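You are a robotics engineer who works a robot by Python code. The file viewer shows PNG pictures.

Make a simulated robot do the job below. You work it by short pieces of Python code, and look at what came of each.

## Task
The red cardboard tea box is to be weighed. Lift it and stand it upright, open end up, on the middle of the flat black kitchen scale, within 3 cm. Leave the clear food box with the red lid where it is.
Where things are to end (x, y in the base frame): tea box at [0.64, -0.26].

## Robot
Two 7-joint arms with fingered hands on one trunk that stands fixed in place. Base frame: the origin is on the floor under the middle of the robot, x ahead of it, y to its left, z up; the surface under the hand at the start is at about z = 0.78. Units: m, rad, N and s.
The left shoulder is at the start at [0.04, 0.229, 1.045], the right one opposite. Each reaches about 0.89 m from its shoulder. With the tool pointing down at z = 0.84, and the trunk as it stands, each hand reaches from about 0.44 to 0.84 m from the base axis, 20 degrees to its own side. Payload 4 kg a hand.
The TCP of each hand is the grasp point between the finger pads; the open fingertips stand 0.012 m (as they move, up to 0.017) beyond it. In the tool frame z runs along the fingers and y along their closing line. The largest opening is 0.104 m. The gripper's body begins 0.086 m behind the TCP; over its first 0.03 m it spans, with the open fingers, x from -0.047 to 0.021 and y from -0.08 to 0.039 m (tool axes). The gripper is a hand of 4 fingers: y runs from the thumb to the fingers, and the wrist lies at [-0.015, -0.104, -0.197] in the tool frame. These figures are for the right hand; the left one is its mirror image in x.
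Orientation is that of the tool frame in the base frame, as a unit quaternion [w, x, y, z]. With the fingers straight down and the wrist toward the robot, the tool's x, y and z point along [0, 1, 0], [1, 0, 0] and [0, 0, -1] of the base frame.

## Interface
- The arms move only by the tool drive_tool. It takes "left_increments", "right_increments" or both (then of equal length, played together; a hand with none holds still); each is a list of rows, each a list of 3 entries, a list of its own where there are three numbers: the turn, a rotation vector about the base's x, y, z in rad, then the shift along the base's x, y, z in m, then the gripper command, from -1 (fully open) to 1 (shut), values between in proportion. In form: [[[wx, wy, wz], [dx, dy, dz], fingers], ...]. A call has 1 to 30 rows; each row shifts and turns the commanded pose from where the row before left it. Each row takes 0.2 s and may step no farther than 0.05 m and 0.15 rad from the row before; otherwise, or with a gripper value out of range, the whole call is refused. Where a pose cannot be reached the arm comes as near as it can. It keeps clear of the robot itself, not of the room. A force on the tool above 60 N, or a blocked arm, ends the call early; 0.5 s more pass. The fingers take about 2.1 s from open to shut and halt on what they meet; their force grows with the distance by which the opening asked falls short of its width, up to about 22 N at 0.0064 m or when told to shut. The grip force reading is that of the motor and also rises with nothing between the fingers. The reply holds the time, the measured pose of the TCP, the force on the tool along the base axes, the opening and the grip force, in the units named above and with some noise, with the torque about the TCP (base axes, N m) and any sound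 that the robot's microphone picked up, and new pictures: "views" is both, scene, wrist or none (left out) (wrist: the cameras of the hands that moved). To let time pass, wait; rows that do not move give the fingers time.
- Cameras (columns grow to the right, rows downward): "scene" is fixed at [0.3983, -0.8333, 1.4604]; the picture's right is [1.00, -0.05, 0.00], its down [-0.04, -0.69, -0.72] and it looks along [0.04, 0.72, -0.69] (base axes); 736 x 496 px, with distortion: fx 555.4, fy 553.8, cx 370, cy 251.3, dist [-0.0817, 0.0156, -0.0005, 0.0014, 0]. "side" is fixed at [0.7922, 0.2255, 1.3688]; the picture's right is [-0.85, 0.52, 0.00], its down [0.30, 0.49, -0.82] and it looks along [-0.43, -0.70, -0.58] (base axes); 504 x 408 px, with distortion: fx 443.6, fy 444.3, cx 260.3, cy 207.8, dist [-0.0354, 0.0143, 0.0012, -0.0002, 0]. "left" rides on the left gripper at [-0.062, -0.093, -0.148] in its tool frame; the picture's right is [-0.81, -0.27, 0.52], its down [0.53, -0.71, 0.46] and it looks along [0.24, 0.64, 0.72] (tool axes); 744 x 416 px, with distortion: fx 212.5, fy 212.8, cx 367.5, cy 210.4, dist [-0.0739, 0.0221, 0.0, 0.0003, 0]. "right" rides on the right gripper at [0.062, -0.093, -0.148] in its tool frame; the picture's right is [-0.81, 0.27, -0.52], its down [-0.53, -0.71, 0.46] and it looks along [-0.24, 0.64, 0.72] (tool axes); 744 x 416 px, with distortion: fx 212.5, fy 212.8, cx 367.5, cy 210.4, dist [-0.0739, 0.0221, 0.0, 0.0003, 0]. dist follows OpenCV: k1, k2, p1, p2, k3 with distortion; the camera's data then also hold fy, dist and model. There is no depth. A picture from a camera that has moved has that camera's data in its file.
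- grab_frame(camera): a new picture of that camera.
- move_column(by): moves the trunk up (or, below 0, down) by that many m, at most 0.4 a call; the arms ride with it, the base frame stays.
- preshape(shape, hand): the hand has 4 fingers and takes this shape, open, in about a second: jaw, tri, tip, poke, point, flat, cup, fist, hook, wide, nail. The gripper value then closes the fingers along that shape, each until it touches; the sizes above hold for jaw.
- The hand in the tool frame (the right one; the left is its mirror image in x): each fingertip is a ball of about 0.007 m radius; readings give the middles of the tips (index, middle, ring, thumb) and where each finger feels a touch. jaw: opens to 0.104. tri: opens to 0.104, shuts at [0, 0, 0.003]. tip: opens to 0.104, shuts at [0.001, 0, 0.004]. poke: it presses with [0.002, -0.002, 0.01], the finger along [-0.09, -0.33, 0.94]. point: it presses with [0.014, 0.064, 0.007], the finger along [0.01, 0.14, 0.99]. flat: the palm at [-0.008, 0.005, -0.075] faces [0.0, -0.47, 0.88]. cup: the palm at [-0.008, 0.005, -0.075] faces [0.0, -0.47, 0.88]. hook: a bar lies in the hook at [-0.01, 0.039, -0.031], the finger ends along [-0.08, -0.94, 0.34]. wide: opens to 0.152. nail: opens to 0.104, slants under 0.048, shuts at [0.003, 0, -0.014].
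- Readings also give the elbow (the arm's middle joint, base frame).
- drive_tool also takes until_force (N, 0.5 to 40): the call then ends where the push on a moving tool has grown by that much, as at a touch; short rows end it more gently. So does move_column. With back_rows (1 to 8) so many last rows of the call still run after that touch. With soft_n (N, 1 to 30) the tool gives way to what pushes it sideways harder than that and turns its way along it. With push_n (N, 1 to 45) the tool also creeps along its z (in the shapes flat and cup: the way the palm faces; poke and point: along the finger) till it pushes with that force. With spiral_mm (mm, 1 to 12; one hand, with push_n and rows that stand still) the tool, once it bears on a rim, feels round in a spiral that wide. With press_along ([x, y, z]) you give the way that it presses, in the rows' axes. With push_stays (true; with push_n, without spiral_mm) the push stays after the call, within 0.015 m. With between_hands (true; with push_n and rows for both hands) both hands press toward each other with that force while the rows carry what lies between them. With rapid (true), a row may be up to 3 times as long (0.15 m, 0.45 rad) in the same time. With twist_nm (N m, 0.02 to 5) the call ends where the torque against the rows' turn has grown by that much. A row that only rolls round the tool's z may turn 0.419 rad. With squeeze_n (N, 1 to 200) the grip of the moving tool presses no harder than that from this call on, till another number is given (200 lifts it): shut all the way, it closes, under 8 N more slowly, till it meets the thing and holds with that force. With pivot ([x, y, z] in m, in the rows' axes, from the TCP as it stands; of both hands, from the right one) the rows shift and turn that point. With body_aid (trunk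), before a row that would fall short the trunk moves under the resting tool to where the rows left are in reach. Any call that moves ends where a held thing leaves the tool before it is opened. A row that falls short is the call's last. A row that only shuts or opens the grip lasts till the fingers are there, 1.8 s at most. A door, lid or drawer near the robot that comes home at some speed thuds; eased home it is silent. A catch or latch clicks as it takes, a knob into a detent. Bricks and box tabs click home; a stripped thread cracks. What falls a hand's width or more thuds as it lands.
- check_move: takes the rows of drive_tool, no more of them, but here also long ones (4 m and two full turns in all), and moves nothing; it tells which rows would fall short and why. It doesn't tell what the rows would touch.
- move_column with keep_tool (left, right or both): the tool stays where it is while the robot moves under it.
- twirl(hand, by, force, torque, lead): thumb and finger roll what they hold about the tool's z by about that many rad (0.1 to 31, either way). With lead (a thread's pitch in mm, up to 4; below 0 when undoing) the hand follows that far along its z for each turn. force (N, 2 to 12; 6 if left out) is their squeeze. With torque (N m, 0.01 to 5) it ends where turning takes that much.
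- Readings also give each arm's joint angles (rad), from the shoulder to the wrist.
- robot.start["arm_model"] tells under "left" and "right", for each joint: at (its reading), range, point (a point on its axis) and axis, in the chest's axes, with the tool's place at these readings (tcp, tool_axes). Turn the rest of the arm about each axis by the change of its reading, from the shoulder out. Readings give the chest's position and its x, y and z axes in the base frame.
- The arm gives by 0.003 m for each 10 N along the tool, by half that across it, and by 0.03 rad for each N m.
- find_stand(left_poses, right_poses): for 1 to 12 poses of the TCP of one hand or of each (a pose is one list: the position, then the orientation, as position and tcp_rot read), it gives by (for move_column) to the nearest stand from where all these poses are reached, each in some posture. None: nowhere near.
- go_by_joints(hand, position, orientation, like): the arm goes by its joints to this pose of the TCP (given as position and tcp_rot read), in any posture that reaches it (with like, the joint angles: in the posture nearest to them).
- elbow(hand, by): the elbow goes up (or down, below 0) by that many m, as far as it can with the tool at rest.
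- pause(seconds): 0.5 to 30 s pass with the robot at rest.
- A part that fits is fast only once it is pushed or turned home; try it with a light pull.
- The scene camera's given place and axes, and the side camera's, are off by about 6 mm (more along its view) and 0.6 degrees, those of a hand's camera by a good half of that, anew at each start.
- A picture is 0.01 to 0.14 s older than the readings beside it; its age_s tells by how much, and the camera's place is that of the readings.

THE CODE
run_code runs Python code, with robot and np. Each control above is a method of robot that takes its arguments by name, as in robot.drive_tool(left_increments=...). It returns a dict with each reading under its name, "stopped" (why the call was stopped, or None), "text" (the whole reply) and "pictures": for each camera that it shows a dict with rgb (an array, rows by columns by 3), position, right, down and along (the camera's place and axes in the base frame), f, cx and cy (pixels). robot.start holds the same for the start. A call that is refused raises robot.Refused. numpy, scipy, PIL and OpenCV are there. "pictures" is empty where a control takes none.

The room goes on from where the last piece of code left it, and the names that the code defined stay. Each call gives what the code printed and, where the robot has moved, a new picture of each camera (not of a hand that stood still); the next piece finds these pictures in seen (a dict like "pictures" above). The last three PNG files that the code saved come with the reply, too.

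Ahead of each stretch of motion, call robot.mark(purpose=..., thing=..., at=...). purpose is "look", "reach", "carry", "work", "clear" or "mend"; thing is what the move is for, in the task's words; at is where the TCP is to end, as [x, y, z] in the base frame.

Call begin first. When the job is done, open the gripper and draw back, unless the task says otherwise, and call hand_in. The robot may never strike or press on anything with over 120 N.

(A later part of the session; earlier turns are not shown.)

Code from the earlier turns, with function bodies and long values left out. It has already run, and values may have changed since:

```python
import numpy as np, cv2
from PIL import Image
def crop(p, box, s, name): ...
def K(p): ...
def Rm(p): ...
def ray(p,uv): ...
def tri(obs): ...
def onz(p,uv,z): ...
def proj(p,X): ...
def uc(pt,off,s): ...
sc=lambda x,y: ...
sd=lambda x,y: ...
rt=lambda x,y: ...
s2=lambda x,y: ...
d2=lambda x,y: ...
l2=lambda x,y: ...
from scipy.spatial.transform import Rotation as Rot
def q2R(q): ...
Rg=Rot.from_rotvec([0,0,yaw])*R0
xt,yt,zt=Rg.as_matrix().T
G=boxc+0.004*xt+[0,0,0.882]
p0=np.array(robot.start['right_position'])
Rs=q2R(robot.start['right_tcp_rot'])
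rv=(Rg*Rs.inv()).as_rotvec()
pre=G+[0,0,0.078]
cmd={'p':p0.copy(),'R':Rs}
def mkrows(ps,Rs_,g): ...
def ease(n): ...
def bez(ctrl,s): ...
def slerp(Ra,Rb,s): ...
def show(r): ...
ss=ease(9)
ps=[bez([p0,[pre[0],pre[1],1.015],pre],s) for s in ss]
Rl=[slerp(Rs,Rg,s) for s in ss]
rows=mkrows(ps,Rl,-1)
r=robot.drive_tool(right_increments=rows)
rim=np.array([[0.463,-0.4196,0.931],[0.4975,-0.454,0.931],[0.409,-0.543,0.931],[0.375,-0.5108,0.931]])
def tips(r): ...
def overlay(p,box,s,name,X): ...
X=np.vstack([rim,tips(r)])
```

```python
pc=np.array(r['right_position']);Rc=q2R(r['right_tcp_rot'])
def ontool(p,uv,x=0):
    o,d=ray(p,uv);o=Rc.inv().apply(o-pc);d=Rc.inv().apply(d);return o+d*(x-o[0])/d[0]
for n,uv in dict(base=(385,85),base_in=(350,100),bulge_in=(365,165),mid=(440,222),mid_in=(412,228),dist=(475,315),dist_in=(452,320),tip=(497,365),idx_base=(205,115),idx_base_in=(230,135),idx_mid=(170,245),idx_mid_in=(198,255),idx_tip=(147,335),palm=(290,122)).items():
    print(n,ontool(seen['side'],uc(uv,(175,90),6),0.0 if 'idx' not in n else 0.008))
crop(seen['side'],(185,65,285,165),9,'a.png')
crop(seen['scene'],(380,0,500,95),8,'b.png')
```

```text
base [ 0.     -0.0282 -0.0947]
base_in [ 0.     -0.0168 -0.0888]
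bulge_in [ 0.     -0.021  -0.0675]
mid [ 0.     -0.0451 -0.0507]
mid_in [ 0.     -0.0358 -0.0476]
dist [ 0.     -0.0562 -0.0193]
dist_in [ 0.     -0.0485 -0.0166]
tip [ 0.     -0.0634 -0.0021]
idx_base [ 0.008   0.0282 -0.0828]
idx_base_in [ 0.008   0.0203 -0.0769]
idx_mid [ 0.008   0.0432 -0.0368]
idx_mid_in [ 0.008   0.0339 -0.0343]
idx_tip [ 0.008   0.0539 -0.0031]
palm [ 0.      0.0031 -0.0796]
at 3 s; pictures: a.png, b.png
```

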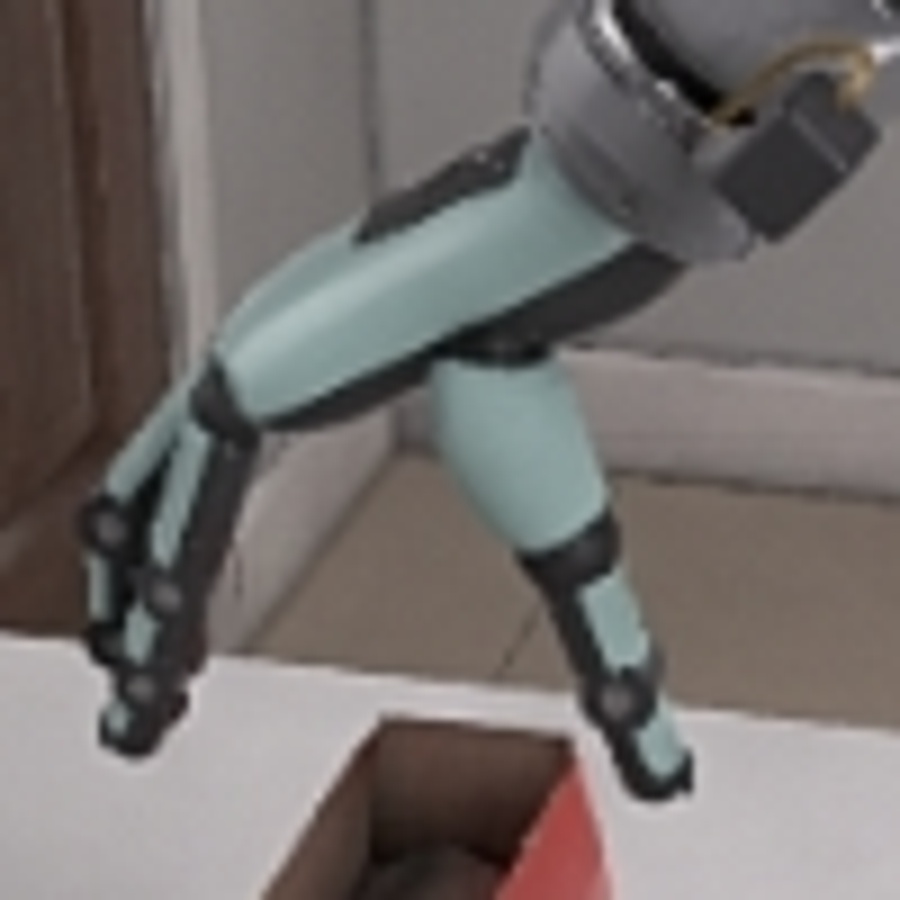

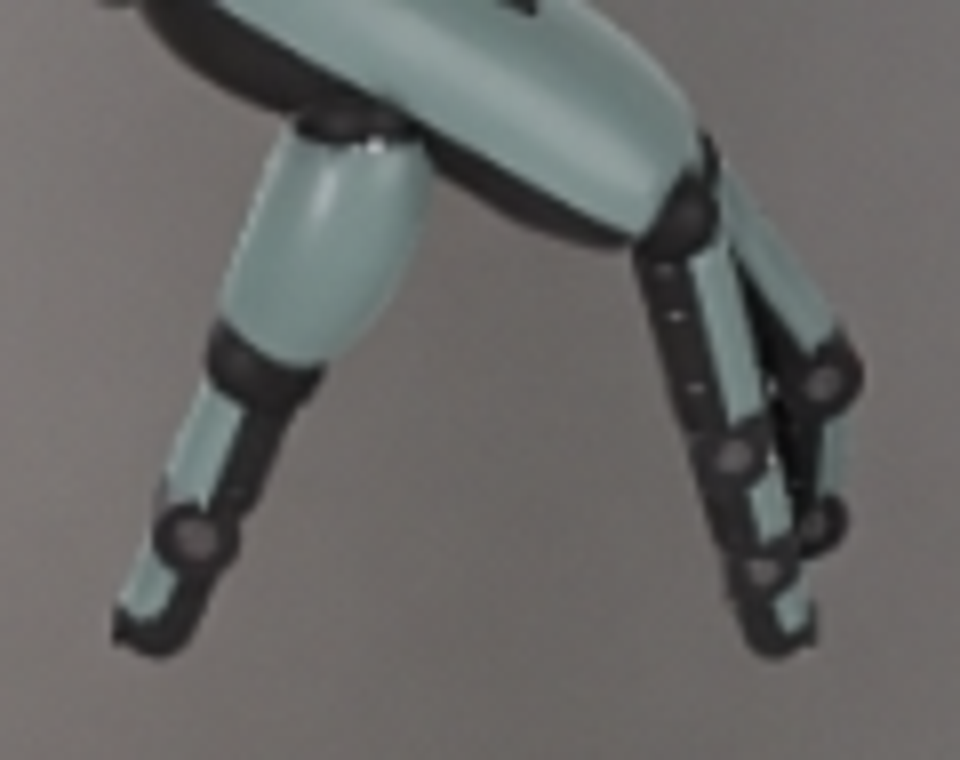

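```python
G2=G+0.0012*yt; G2[2]=0.884
ss=ease(6)
ps=[cmd['p']+(G2-cmd['p'])*s for s in ss]
g=[-1,-1,-0.95,-0.85,-0.75,-0.65]
rows=mkrows(ps,[Rg]*6,g)
rows+= [[[0,0,0],[0,0,0],1.0]]
robot.mark(purpose='reach',thing='red cardboard tea box',at=G2.tolist())
r=robot.drive_tool(right_increments=rows,squeeze_n=8);show(r)
cmd.update(p=ps[-1])
f={c:robot.grab_frame(camera=c)['pictures'][c] for c in ('side','scene','right')}
crop(f['side'],(175,100,295,245),6,'a.png')
crop(f['scene'],(300,290,480,496),5,'b.png')
```

```text
time: 6.0
left_position: [0.5448, -0.0427, 1.0595]
left_tcp_rot: [-0.001, 0.707, 0.707, 0.0]
left_ft_force: [0.1, -0.1, -0.2]
left_torque: [0.01, -0.02, -0.01]
left_gripper_width: 0.1035
left_grasp_force: 0.0
left_shape: jaw
left_fingertips: [[-0.0052, 0.0579, 0.0026], [0.0109, 0.059, 0.0042], [0.0277, 0.0598, -0.0004], [0.0002, -0.0592, 0.0027]]
left_joint angles: [1.742, 0.138, -1.122, 1.567, 1.056, -1.901, 1.23]
left_elbow: [0.381, 0.2494, 1.118]
right_position: [0.4392, -0.4771, 0.8852]
right_tcp_rot: [0.001, 0.923, 0.384, -0.001]
right_ft_force: [0.5, -0.1, -0.5]
right_torque: [0.0, -0.03, 0.0]
right_gripper_width: 0.0666
right_grasp_force: 5.8
right_shape: jaw
right_fingertips: [[0.0058, 0.0375, 0.0044], [-0.0114, 0.0394, 0.0046], [-0.0276, 0.0376, -0.0004], [0.0001, -0.0417, 0.0028]]
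right_touch: [[0.0064, 0.0309, 0.0044], -, -, [-0.0003, -0.0343, 0.0034]]
right_joint angles: [-0.223, 1.559, 0.368, 2.194, -2.14, 1.564, -1.772]
right_elbow: [0.0692, -0.5747, 1.0451]
right joints allow a turn about the tool's z of: [5.061, -0.873]
trunk travel left (down, up): [-0.25, 0.257]
chest position: [0.0146, -0.001, 1.044]
chest axes: [[0.9999, -0.0001, -0.0136], [0.0001, 1.0, 0.0001], [0.0136, -0.0001, 0.9999]]
at 6 s; pictures: scene, right, side, a.png, b.png
```

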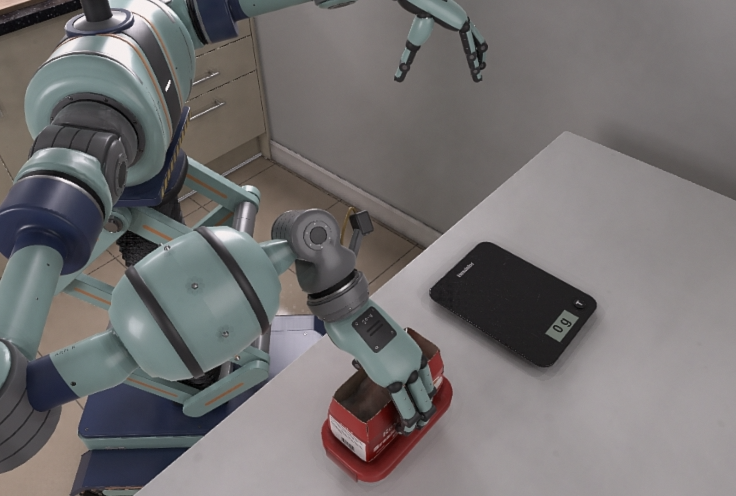

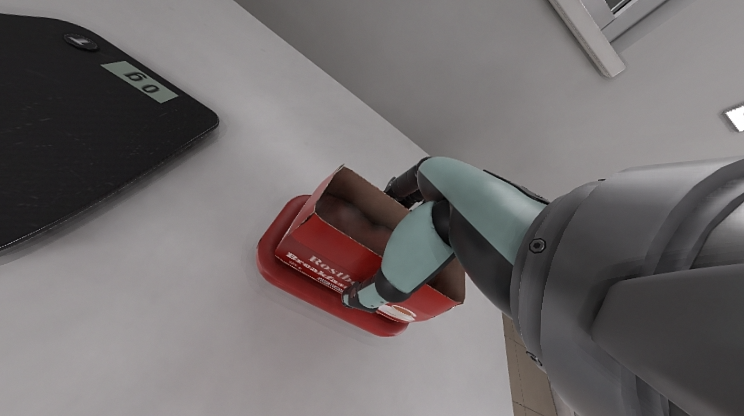

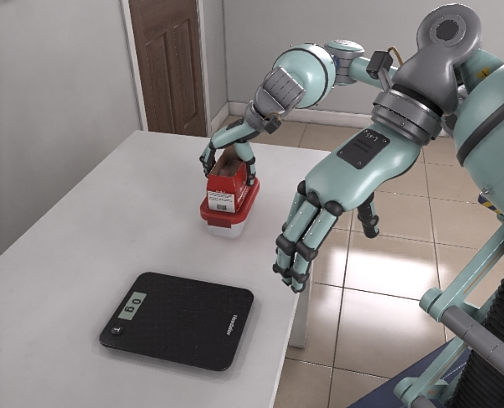

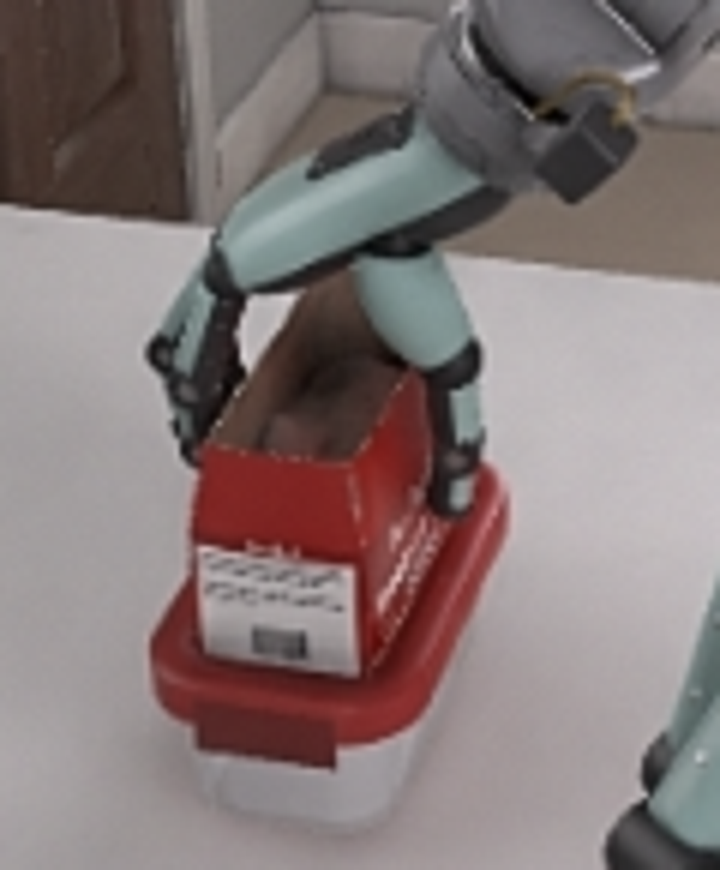

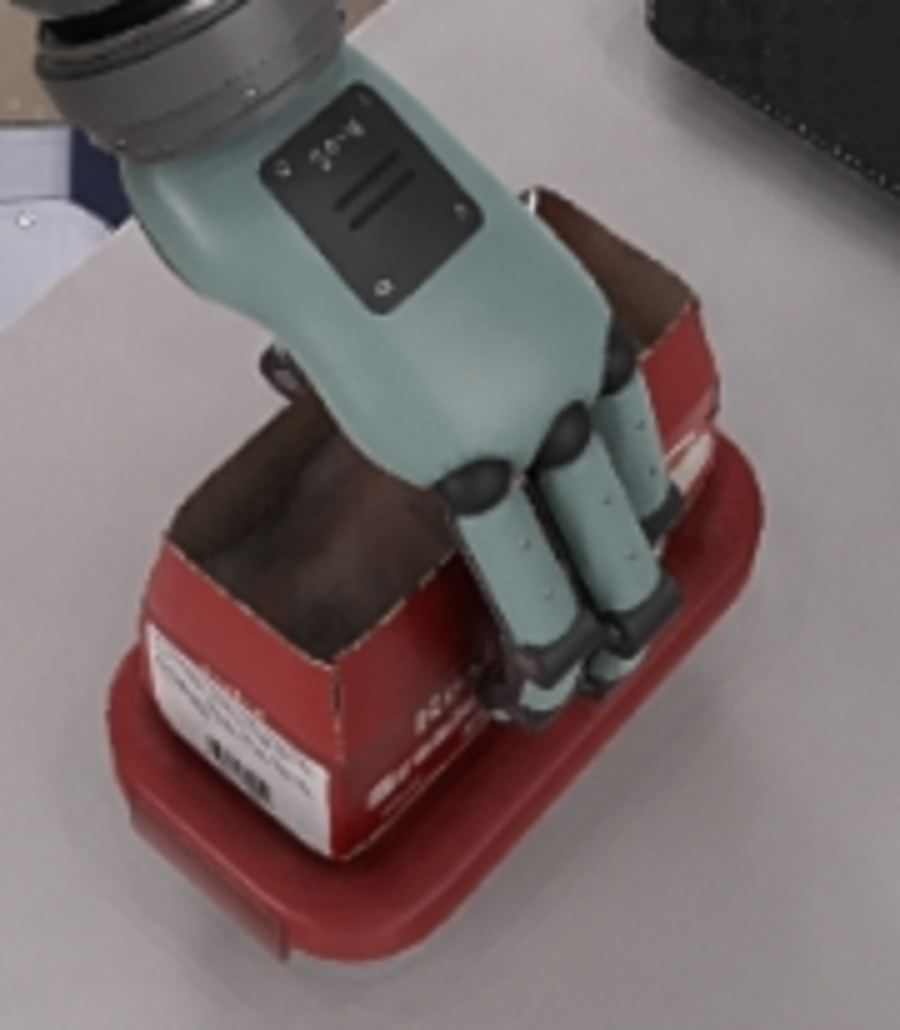

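```python
q=robot.grab_frame(camera='right'); print(q['text'])
gpic=q['pictures']['right']
crop(gpic,(240,140,480,350),4,'a.png')
```

```text
taken
at 6 s; pictures: a.png
```

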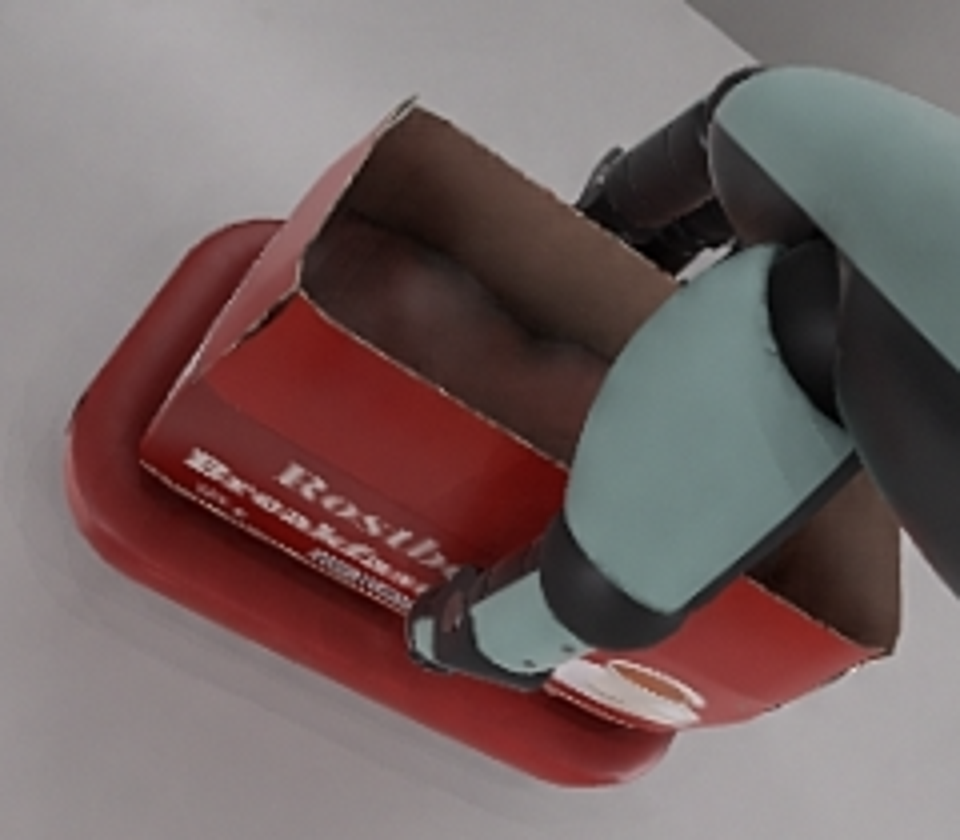

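```python
Rp=Rot.from_rotvec([0,0,np.radians(25)])*Rg
Tt=np.array([0.643,-0.263,0.834])+0.004*Rp.as_matrix()[:,0]
robot.mark(purpose='carry',thing='red cardboard tea box',at=Tt.tolist())
rows=[[[0,0,0],[0,0,d],1.0] for d in (0.004,0.008,0.012,0.008)]
r=robot.drive_tool(right_increments=rows);show(r)
cmd['p']=cmd['p']+[0,0,0.032]
f={c:robot.grab_frame(camera=c)['pictures'][c] for c in ('side','scene','right')}
crop(f['side'],(175,100,295,245),6,'a.png')
crop(f['scene'],(300,290,480,496),5,'b.png')
crop(f['right'],(240,140,480,350),4,'c.png')
```

```text
time: 7.3
left_position: [0.5452, -0.0427, 1.0596]
left_tcp_rot: [-0.001, 0.707, 0.707, 0.0]
left_ft_force: [-1.2, 0.3, 0.3]
left_torque: [0.0, -0.01, 0.0]
left_gripper_width: 0.1035
left_grasp_force: 0.0
left_shape: jaw
left_fingertips: [[-0.0052, 0.0579, 0.0026], [0.0109, 0.059, 0.0042], [0.0277, 0.0598, -0.0004], [0.0002, -0.0592, 0.0027]]
left_joint angles: [1.742, 0.138, -1.122, 1.567, 1.056, -1.901, 1.23]
left_elbow: [0.381, 0.2494, 1.118]
right_position: [0.4394, -0.4801, 0.9173]
right_tcp_rot: [0.001, 0.923, 0.384, -0.001]
right_ft_force: [0.7, -0.9, -2.2]
right_torque: [0.02, 0.02, -0.01]
right_gripper_width: 0.0615
right_grasp_force: 8.3
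right_shape: jaw
right_fingertips: [[0.0058, 0.0375, 0.0044], [-0.0112, 0.0369, 0.0039], [-0.0285, 0.0372, 0.0002], [0.0012, -0.0392, 0.0036]]
right_touch: [[0.0065, 0.0322, 0.004], [-0.0108, 0.0324, 0.0037], [-0.0274, 0.032, -0.0006], [0.0011, -0.0333, 0.0038]]
right_joint angles: [-0.166, 1.592, 0.398, 2.175, -2.065, 1.607, -1.805]
right_elbow: [0.0693, -0.5705, 1.0614]
right joints allow a turn about the tool's z of: [5.585, -0.873]
trunk travel left (down, up): [-0.25, 0.257]
chest position: [0.0146, -0.0009, 1.044]
chest axes: [[0.9999, 0.0, -0.0136], [0.0, 1.0, 0.0], [0.0136, 0.0, 0.9999]]
at 7 s; pictures: scene, right, side, a.png, b.png, c.png
```

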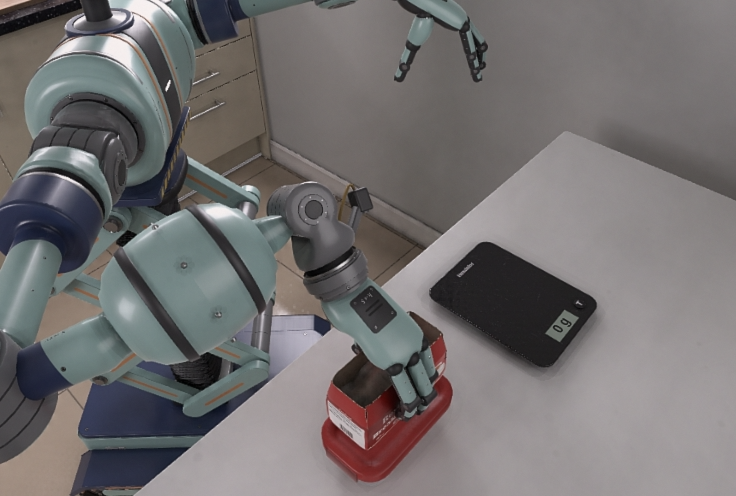

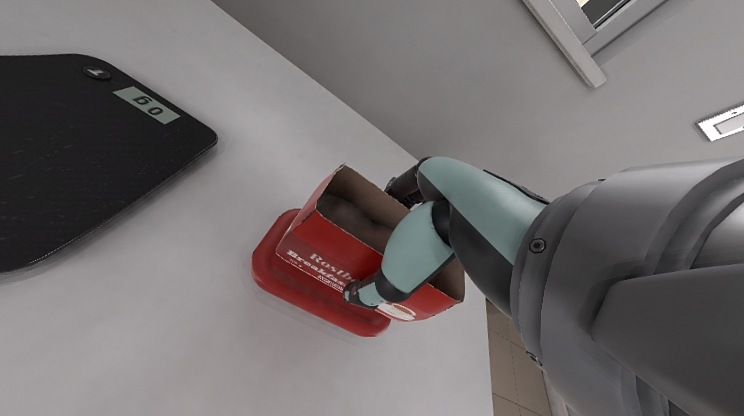

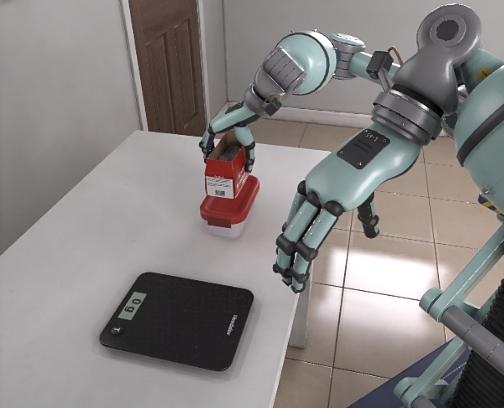

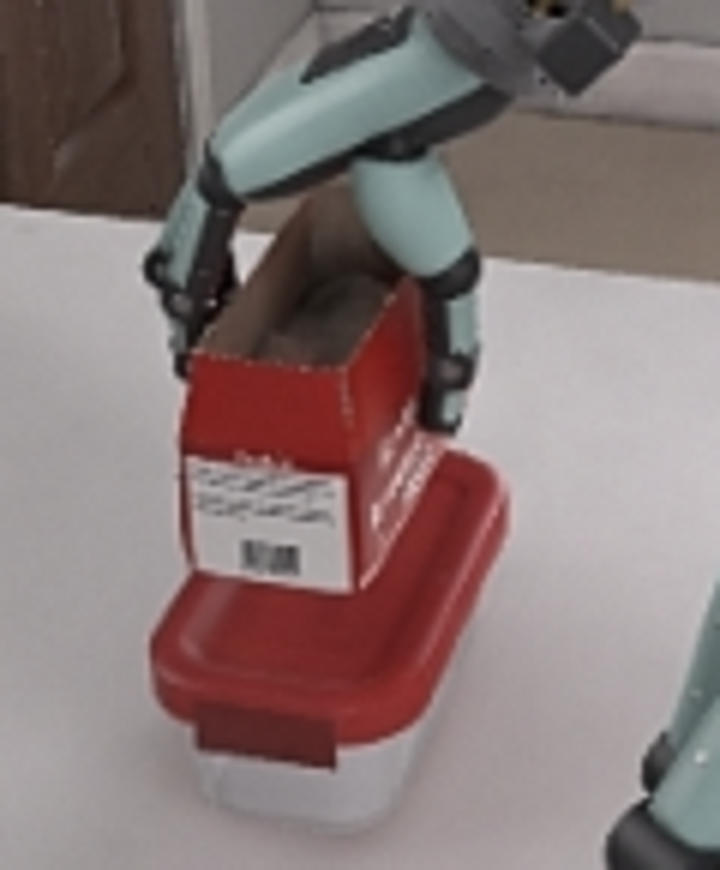

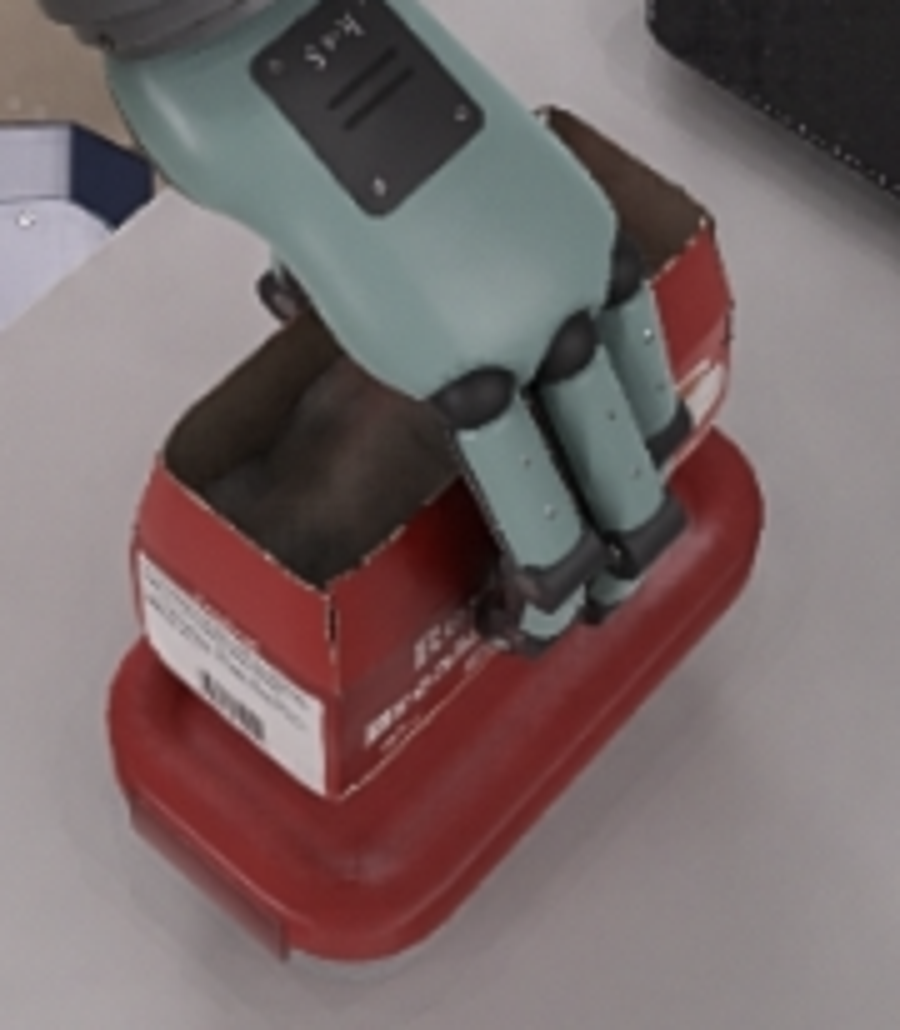

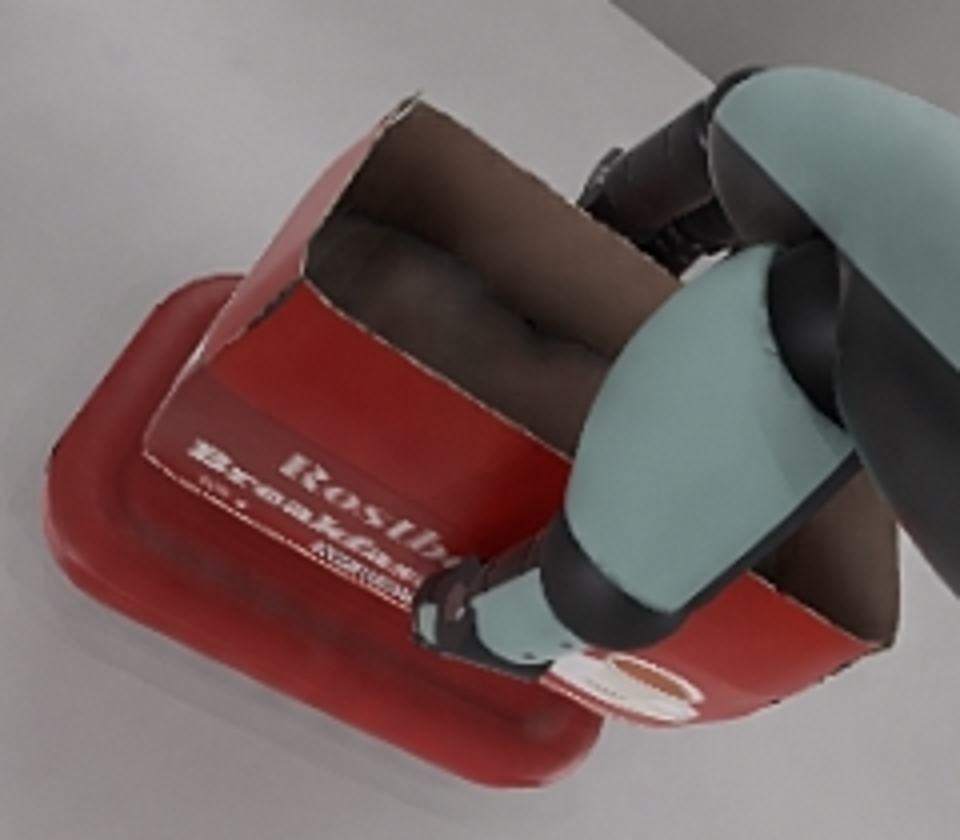

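```python
a=cmd['p'].copy(); e=Tt.copy(); e[2]=0.848
ss=ease(14)
ctrl=[a,a+(e-a)*0.3*np.array([1,1,0])+[0,0,0.012],[e[0],e[1],0.915],e]
ps=[bez(ctrl,s) for s in ss]
Rl=[slerp(Rg,Rp,min(1,s/0.9)) for s in ss]
rows=mkrows(ps,Rl,1.0)
print(np.array(ps), max(np.linalg.norm(x[1]) for x in rows))
c=robot.check_move(right_increments=rows+[[[0,0,0],[0,0,-0.025],1.0]]);print(c['text'])
if c['text'].startswith('every row'):
    r=robot.drive_tool(right_increments=rows);show(r)
    cmd.update(p=ps[-1],R=Rl[-1])
    f={c:robot.grab_frame(camera=c)['pictures'][c] for c in ('side','scene','right')}
    crop(f['side'],(85,200,300,385),5,'a.png')
    crop(f['scene'],(415,190,615,380),5,'b.png')
    crop(f['right'],(240,140,480,350),4,'c.png')
```

```text
[[ 0.4483 -0.4712  0.9174]
 [ 0.4599 -0.4586  0.9187]
 [ 0.4753 -0.442   0.9197]
 [ 0.4945 -0.4213  0.9199]
 [ 0.5167 -0.3972  0.9189]
 [ 0.5408 -0.3711  0.9162]
 [ 0.5652 -0.3448  0.9116]
 [ 0.5881 -0.3201  0.9051]
 [ 0.6078 -0.2988  0.8967]
 [ 0.6232 -0.282   0.8869]
 [ 0.6341 -0.2703  0.8764]
 [ 0.6406 -0.2633  0.8659]
 [ 0.6436 -0.26    0.8562]
 [ 0.6443 -0.2592  0.848 ]] 0.036188774990804265
every row is in reach
right fingertips at the last pose, as now bent (base frame): [[0.681, -0.266, 0.82], [0.675, -0.282, 0.82], [0.67, -0.298, 0.824], [0.608, -0.246, 0.821]]
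time: 10.5
left_position: [0.5452, -0.0429, 1.0596]
left_tcp_rot: [-0.001, 0.707, 0.707, 0.0]
left_ft_force: [0.0, 0.2, -0.3]
left_torque: [-0.02, 0.02, 0.01]
left_gripper_width: 0.1035
left_grasp_force: 0.1
left_shape: jaw
left_fingertips: [[-0.0052, 0.0579, 0.0026], [0.0109, 0.059, 0.0042], [0.0277, 0.0598, -0.0004], [0.0002, -0.0592, 0.0027]]
left_joint angles: [1.742, 0.138, -1.122, 1.571, 1.056, -1.901, 1.232]
left_elbow: [0.381, 0.2494, 1.118]
right_position: [0.6428, -0.2604, 0.8499]
right_tcp_rot: [-0.001, 0.817, 0.576, 0.001]
right_ft_force: [-0.5, -1.1, -1.4]
right_torque: [-0.02, 0.02, -0.03]
right_gripper_width: 0.0605
right_grasp_force: 8.0
right_shape: jaw
right_fingertips: [[0.0058, 0.0375, 0.0044], [-0.0112, 0.0369, 0.0039], [-0.0285, 0.0372, 0.0002], [0.0001, -0.0392, 0.003]]
right_touch: [[0.0062, 0.0327, 0.0045], [-0.0105, 0.0318, 0.0037], [-0.0262, 0.0325, 0.0004], [0.0007, -0.0331, 0.0034]]
right_joint angles: [-0.986, 2.52, 0.724, 1.686, -1.864, 0.899, -1.623]
right_elbow: [0.2981, -0.4119, 1.1899]
right joints allow a turn about the tool's z of: [0.349, -0.698]
trunk travel left (down, up): [-0.25, 0.257]
chest position: [0.0149, -0.0011, 1.0445]
chest axes: [[0.9999, 0.0, -0.0139], [0.0, 1.0, 0.0002], [0.0139, -0.0002, 0.9999]]
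at 10 s; pictures: scene, right, side, a.png, b.png, c.png
```

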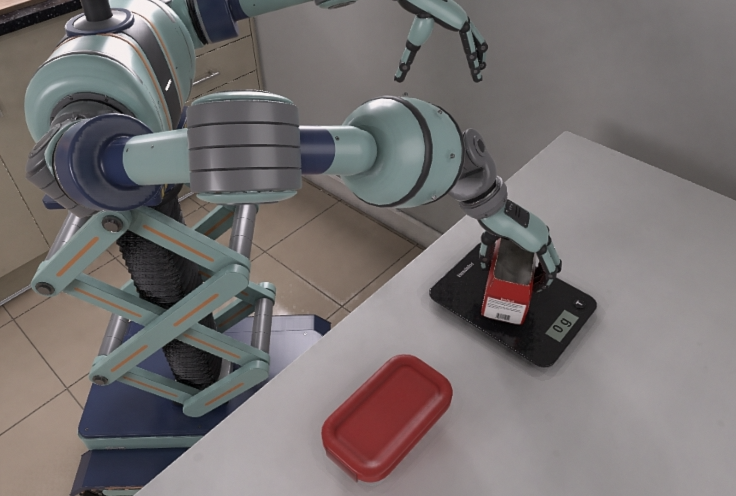

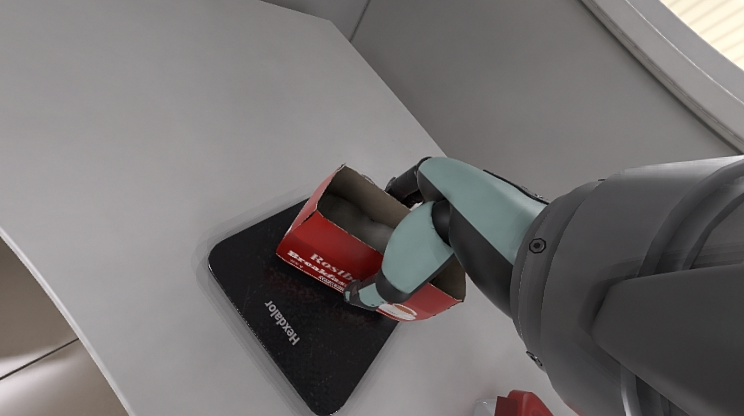

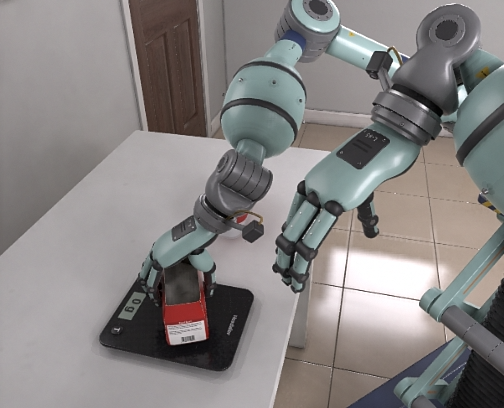

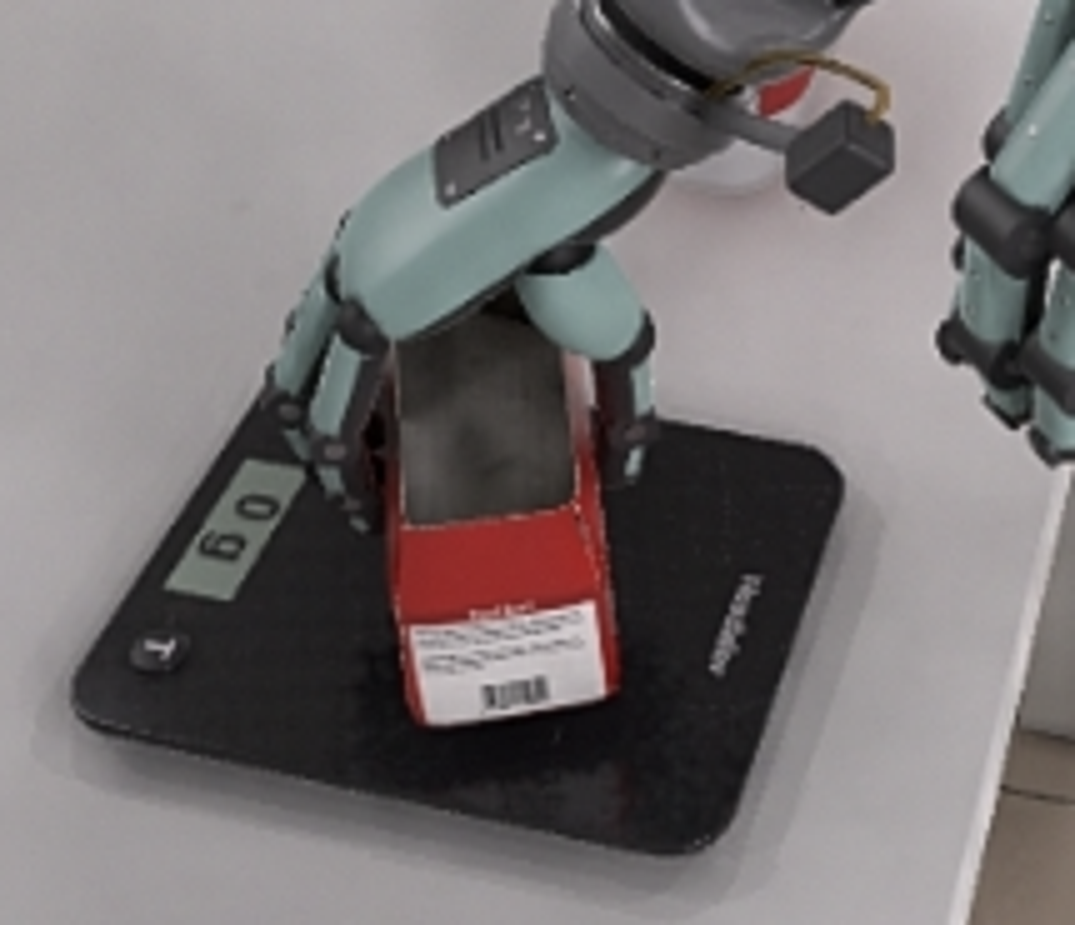

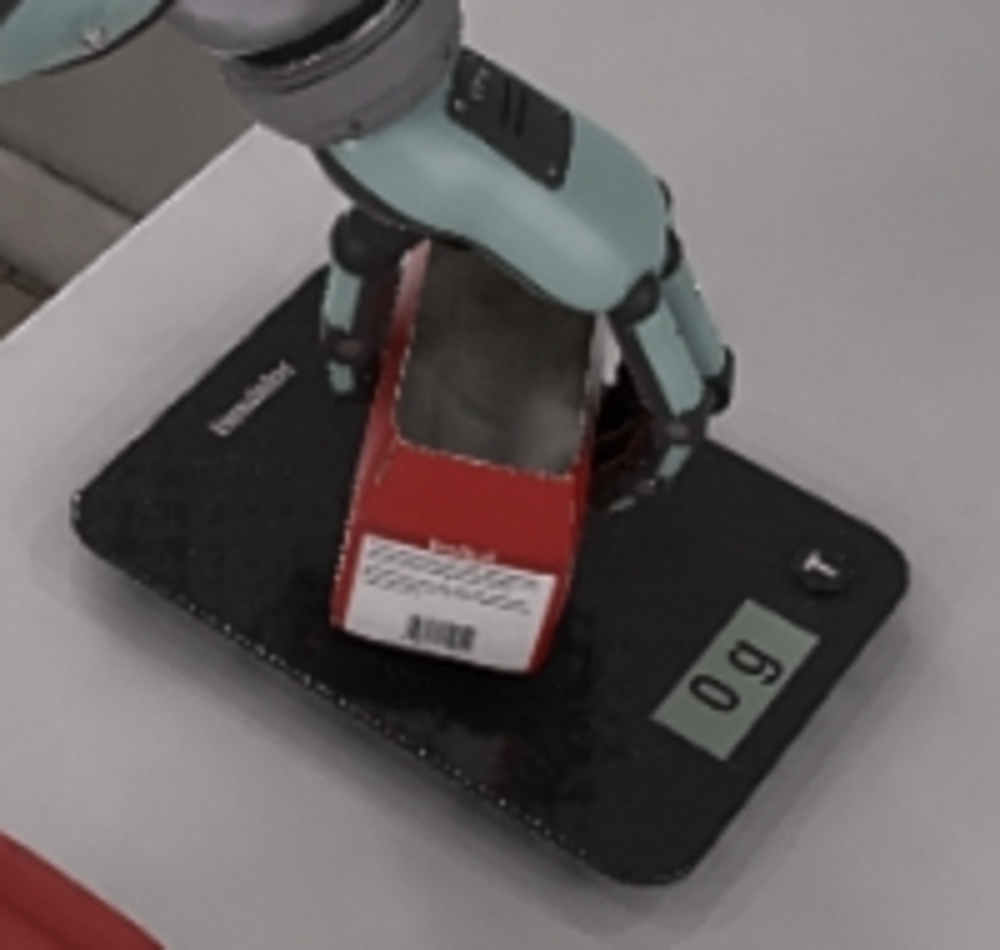

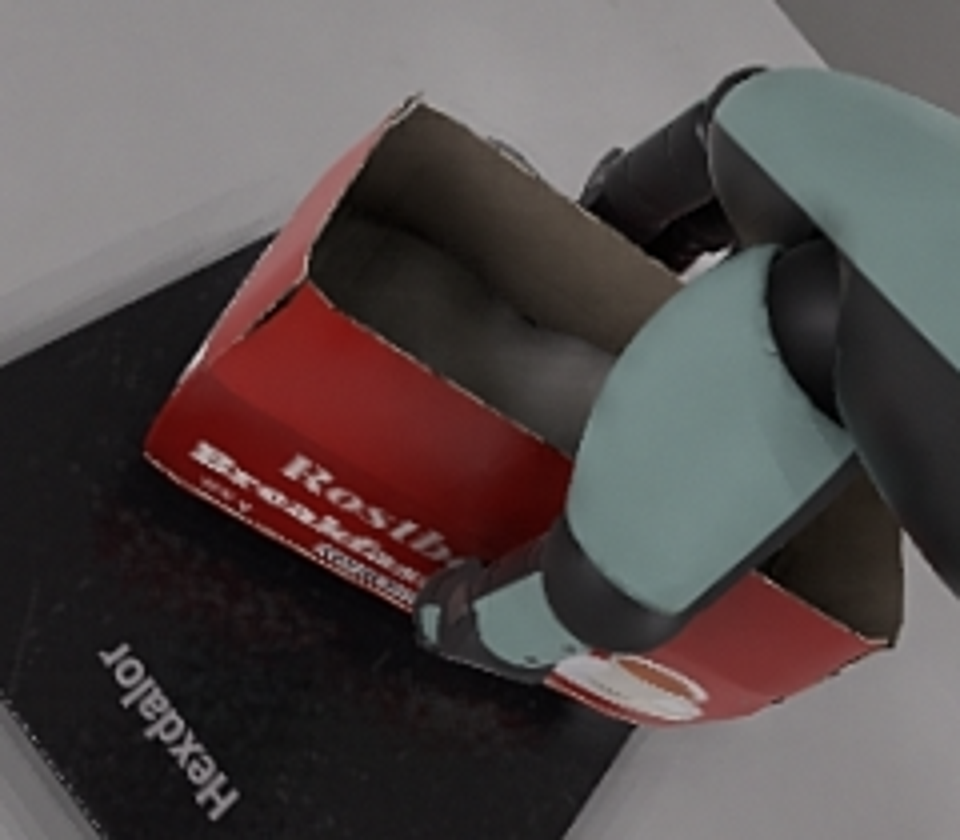

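```python
rows=[[[0,0,0],[0,0,-d],1.0] for d in [0.004,0.004,0.003]+[0.002]*7]
r=robot.drive_tool(right_increments=rows,until_force=2.5);show(r)
f={c:robot.grab_frame(camera=c)['pictures'][c] for c in ('side','scene','right')}
crop(f['side'],(85,200,300,385),5,'a.png')
crop(f['scene'],(415,190,615,380),5,'b.png')
crop(f['right'],(240,140,480,350),4,'c.png')
```

```text
time: 12.5
left_position: [0.545, -0.0427, 1.0596]
left_tcp_rot: [-0.001, 0.707, 0.707, 0.0]
left_ft_force: [-0.5, 0.4, -0.1]
left_torque: [-0.01, -0.01, 0.01]
left_gripper_width: 0.1035
left_grasp_force: 0.1
left_shape: jaw
left_fingertips: [[-0.0052, 0.0579, 0.0026], [0.0109, 0.059, 0.0042], [0.0277, 0.0598, -0.0004], [0.0002, -0.0592, 0.0027]]
left_joint angles: [1.742, 0.138, -1.122, 1.569, 1.056, -1.901, 1.232]
left_elbow: [0.381, 0.2494, 1.118]
right_position: [0.6438, -0.2589, 0.8348]
right_tcp_rot: [0.0, 0.817, 0.576, 0.002]
right_ft_force: [0.3, -0.9, -0.7]
right_torque: [-0.03, -0.03, 0.01]
right_gripper_width: 0.0605
right_grasp_force: 8.1
right_shape: jaw
right_fingertips: [[0.0058, 0.0375, 0.0044], [-0.0112, 0.0369, 0.0039], [-0.0285, 0.0372, 0.0002], [0.0001, -0.0392, 0.003]]
right_touch: [[0.006, 0.032, 0.0049], [-0.0114, 0.0303, 0.0037], [-0.0269, 0.032, -0.0001], [0.0005, -0.0331, 0.003]]
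right_joint angles: [-1.011, 2.529, 0.71, 1.684, -1.899, 0.878, -1.587]
right_elbow: [0.3014, -0.4123, 1.1809]
right joints allow a turn about the tool's z of: [0.175, -0.698]
trunk travel left (down, up): [-0.251, 0.256]
chest position: [0.0147, -0.001, 1.0445]
chest axes: [[0.9999, 0.0, -0.0137], [0.0, 1.0, 0.0001], [0.0137, -0.0001, 0.9999]]
stopped in row 7 (right hand): the force on the tool changed by as much as was asked; the commanded pose now lies on the row's line, as far along as the tool got
at 12 s; pictures: scene, right, side, a.png, b.png, c.png
```

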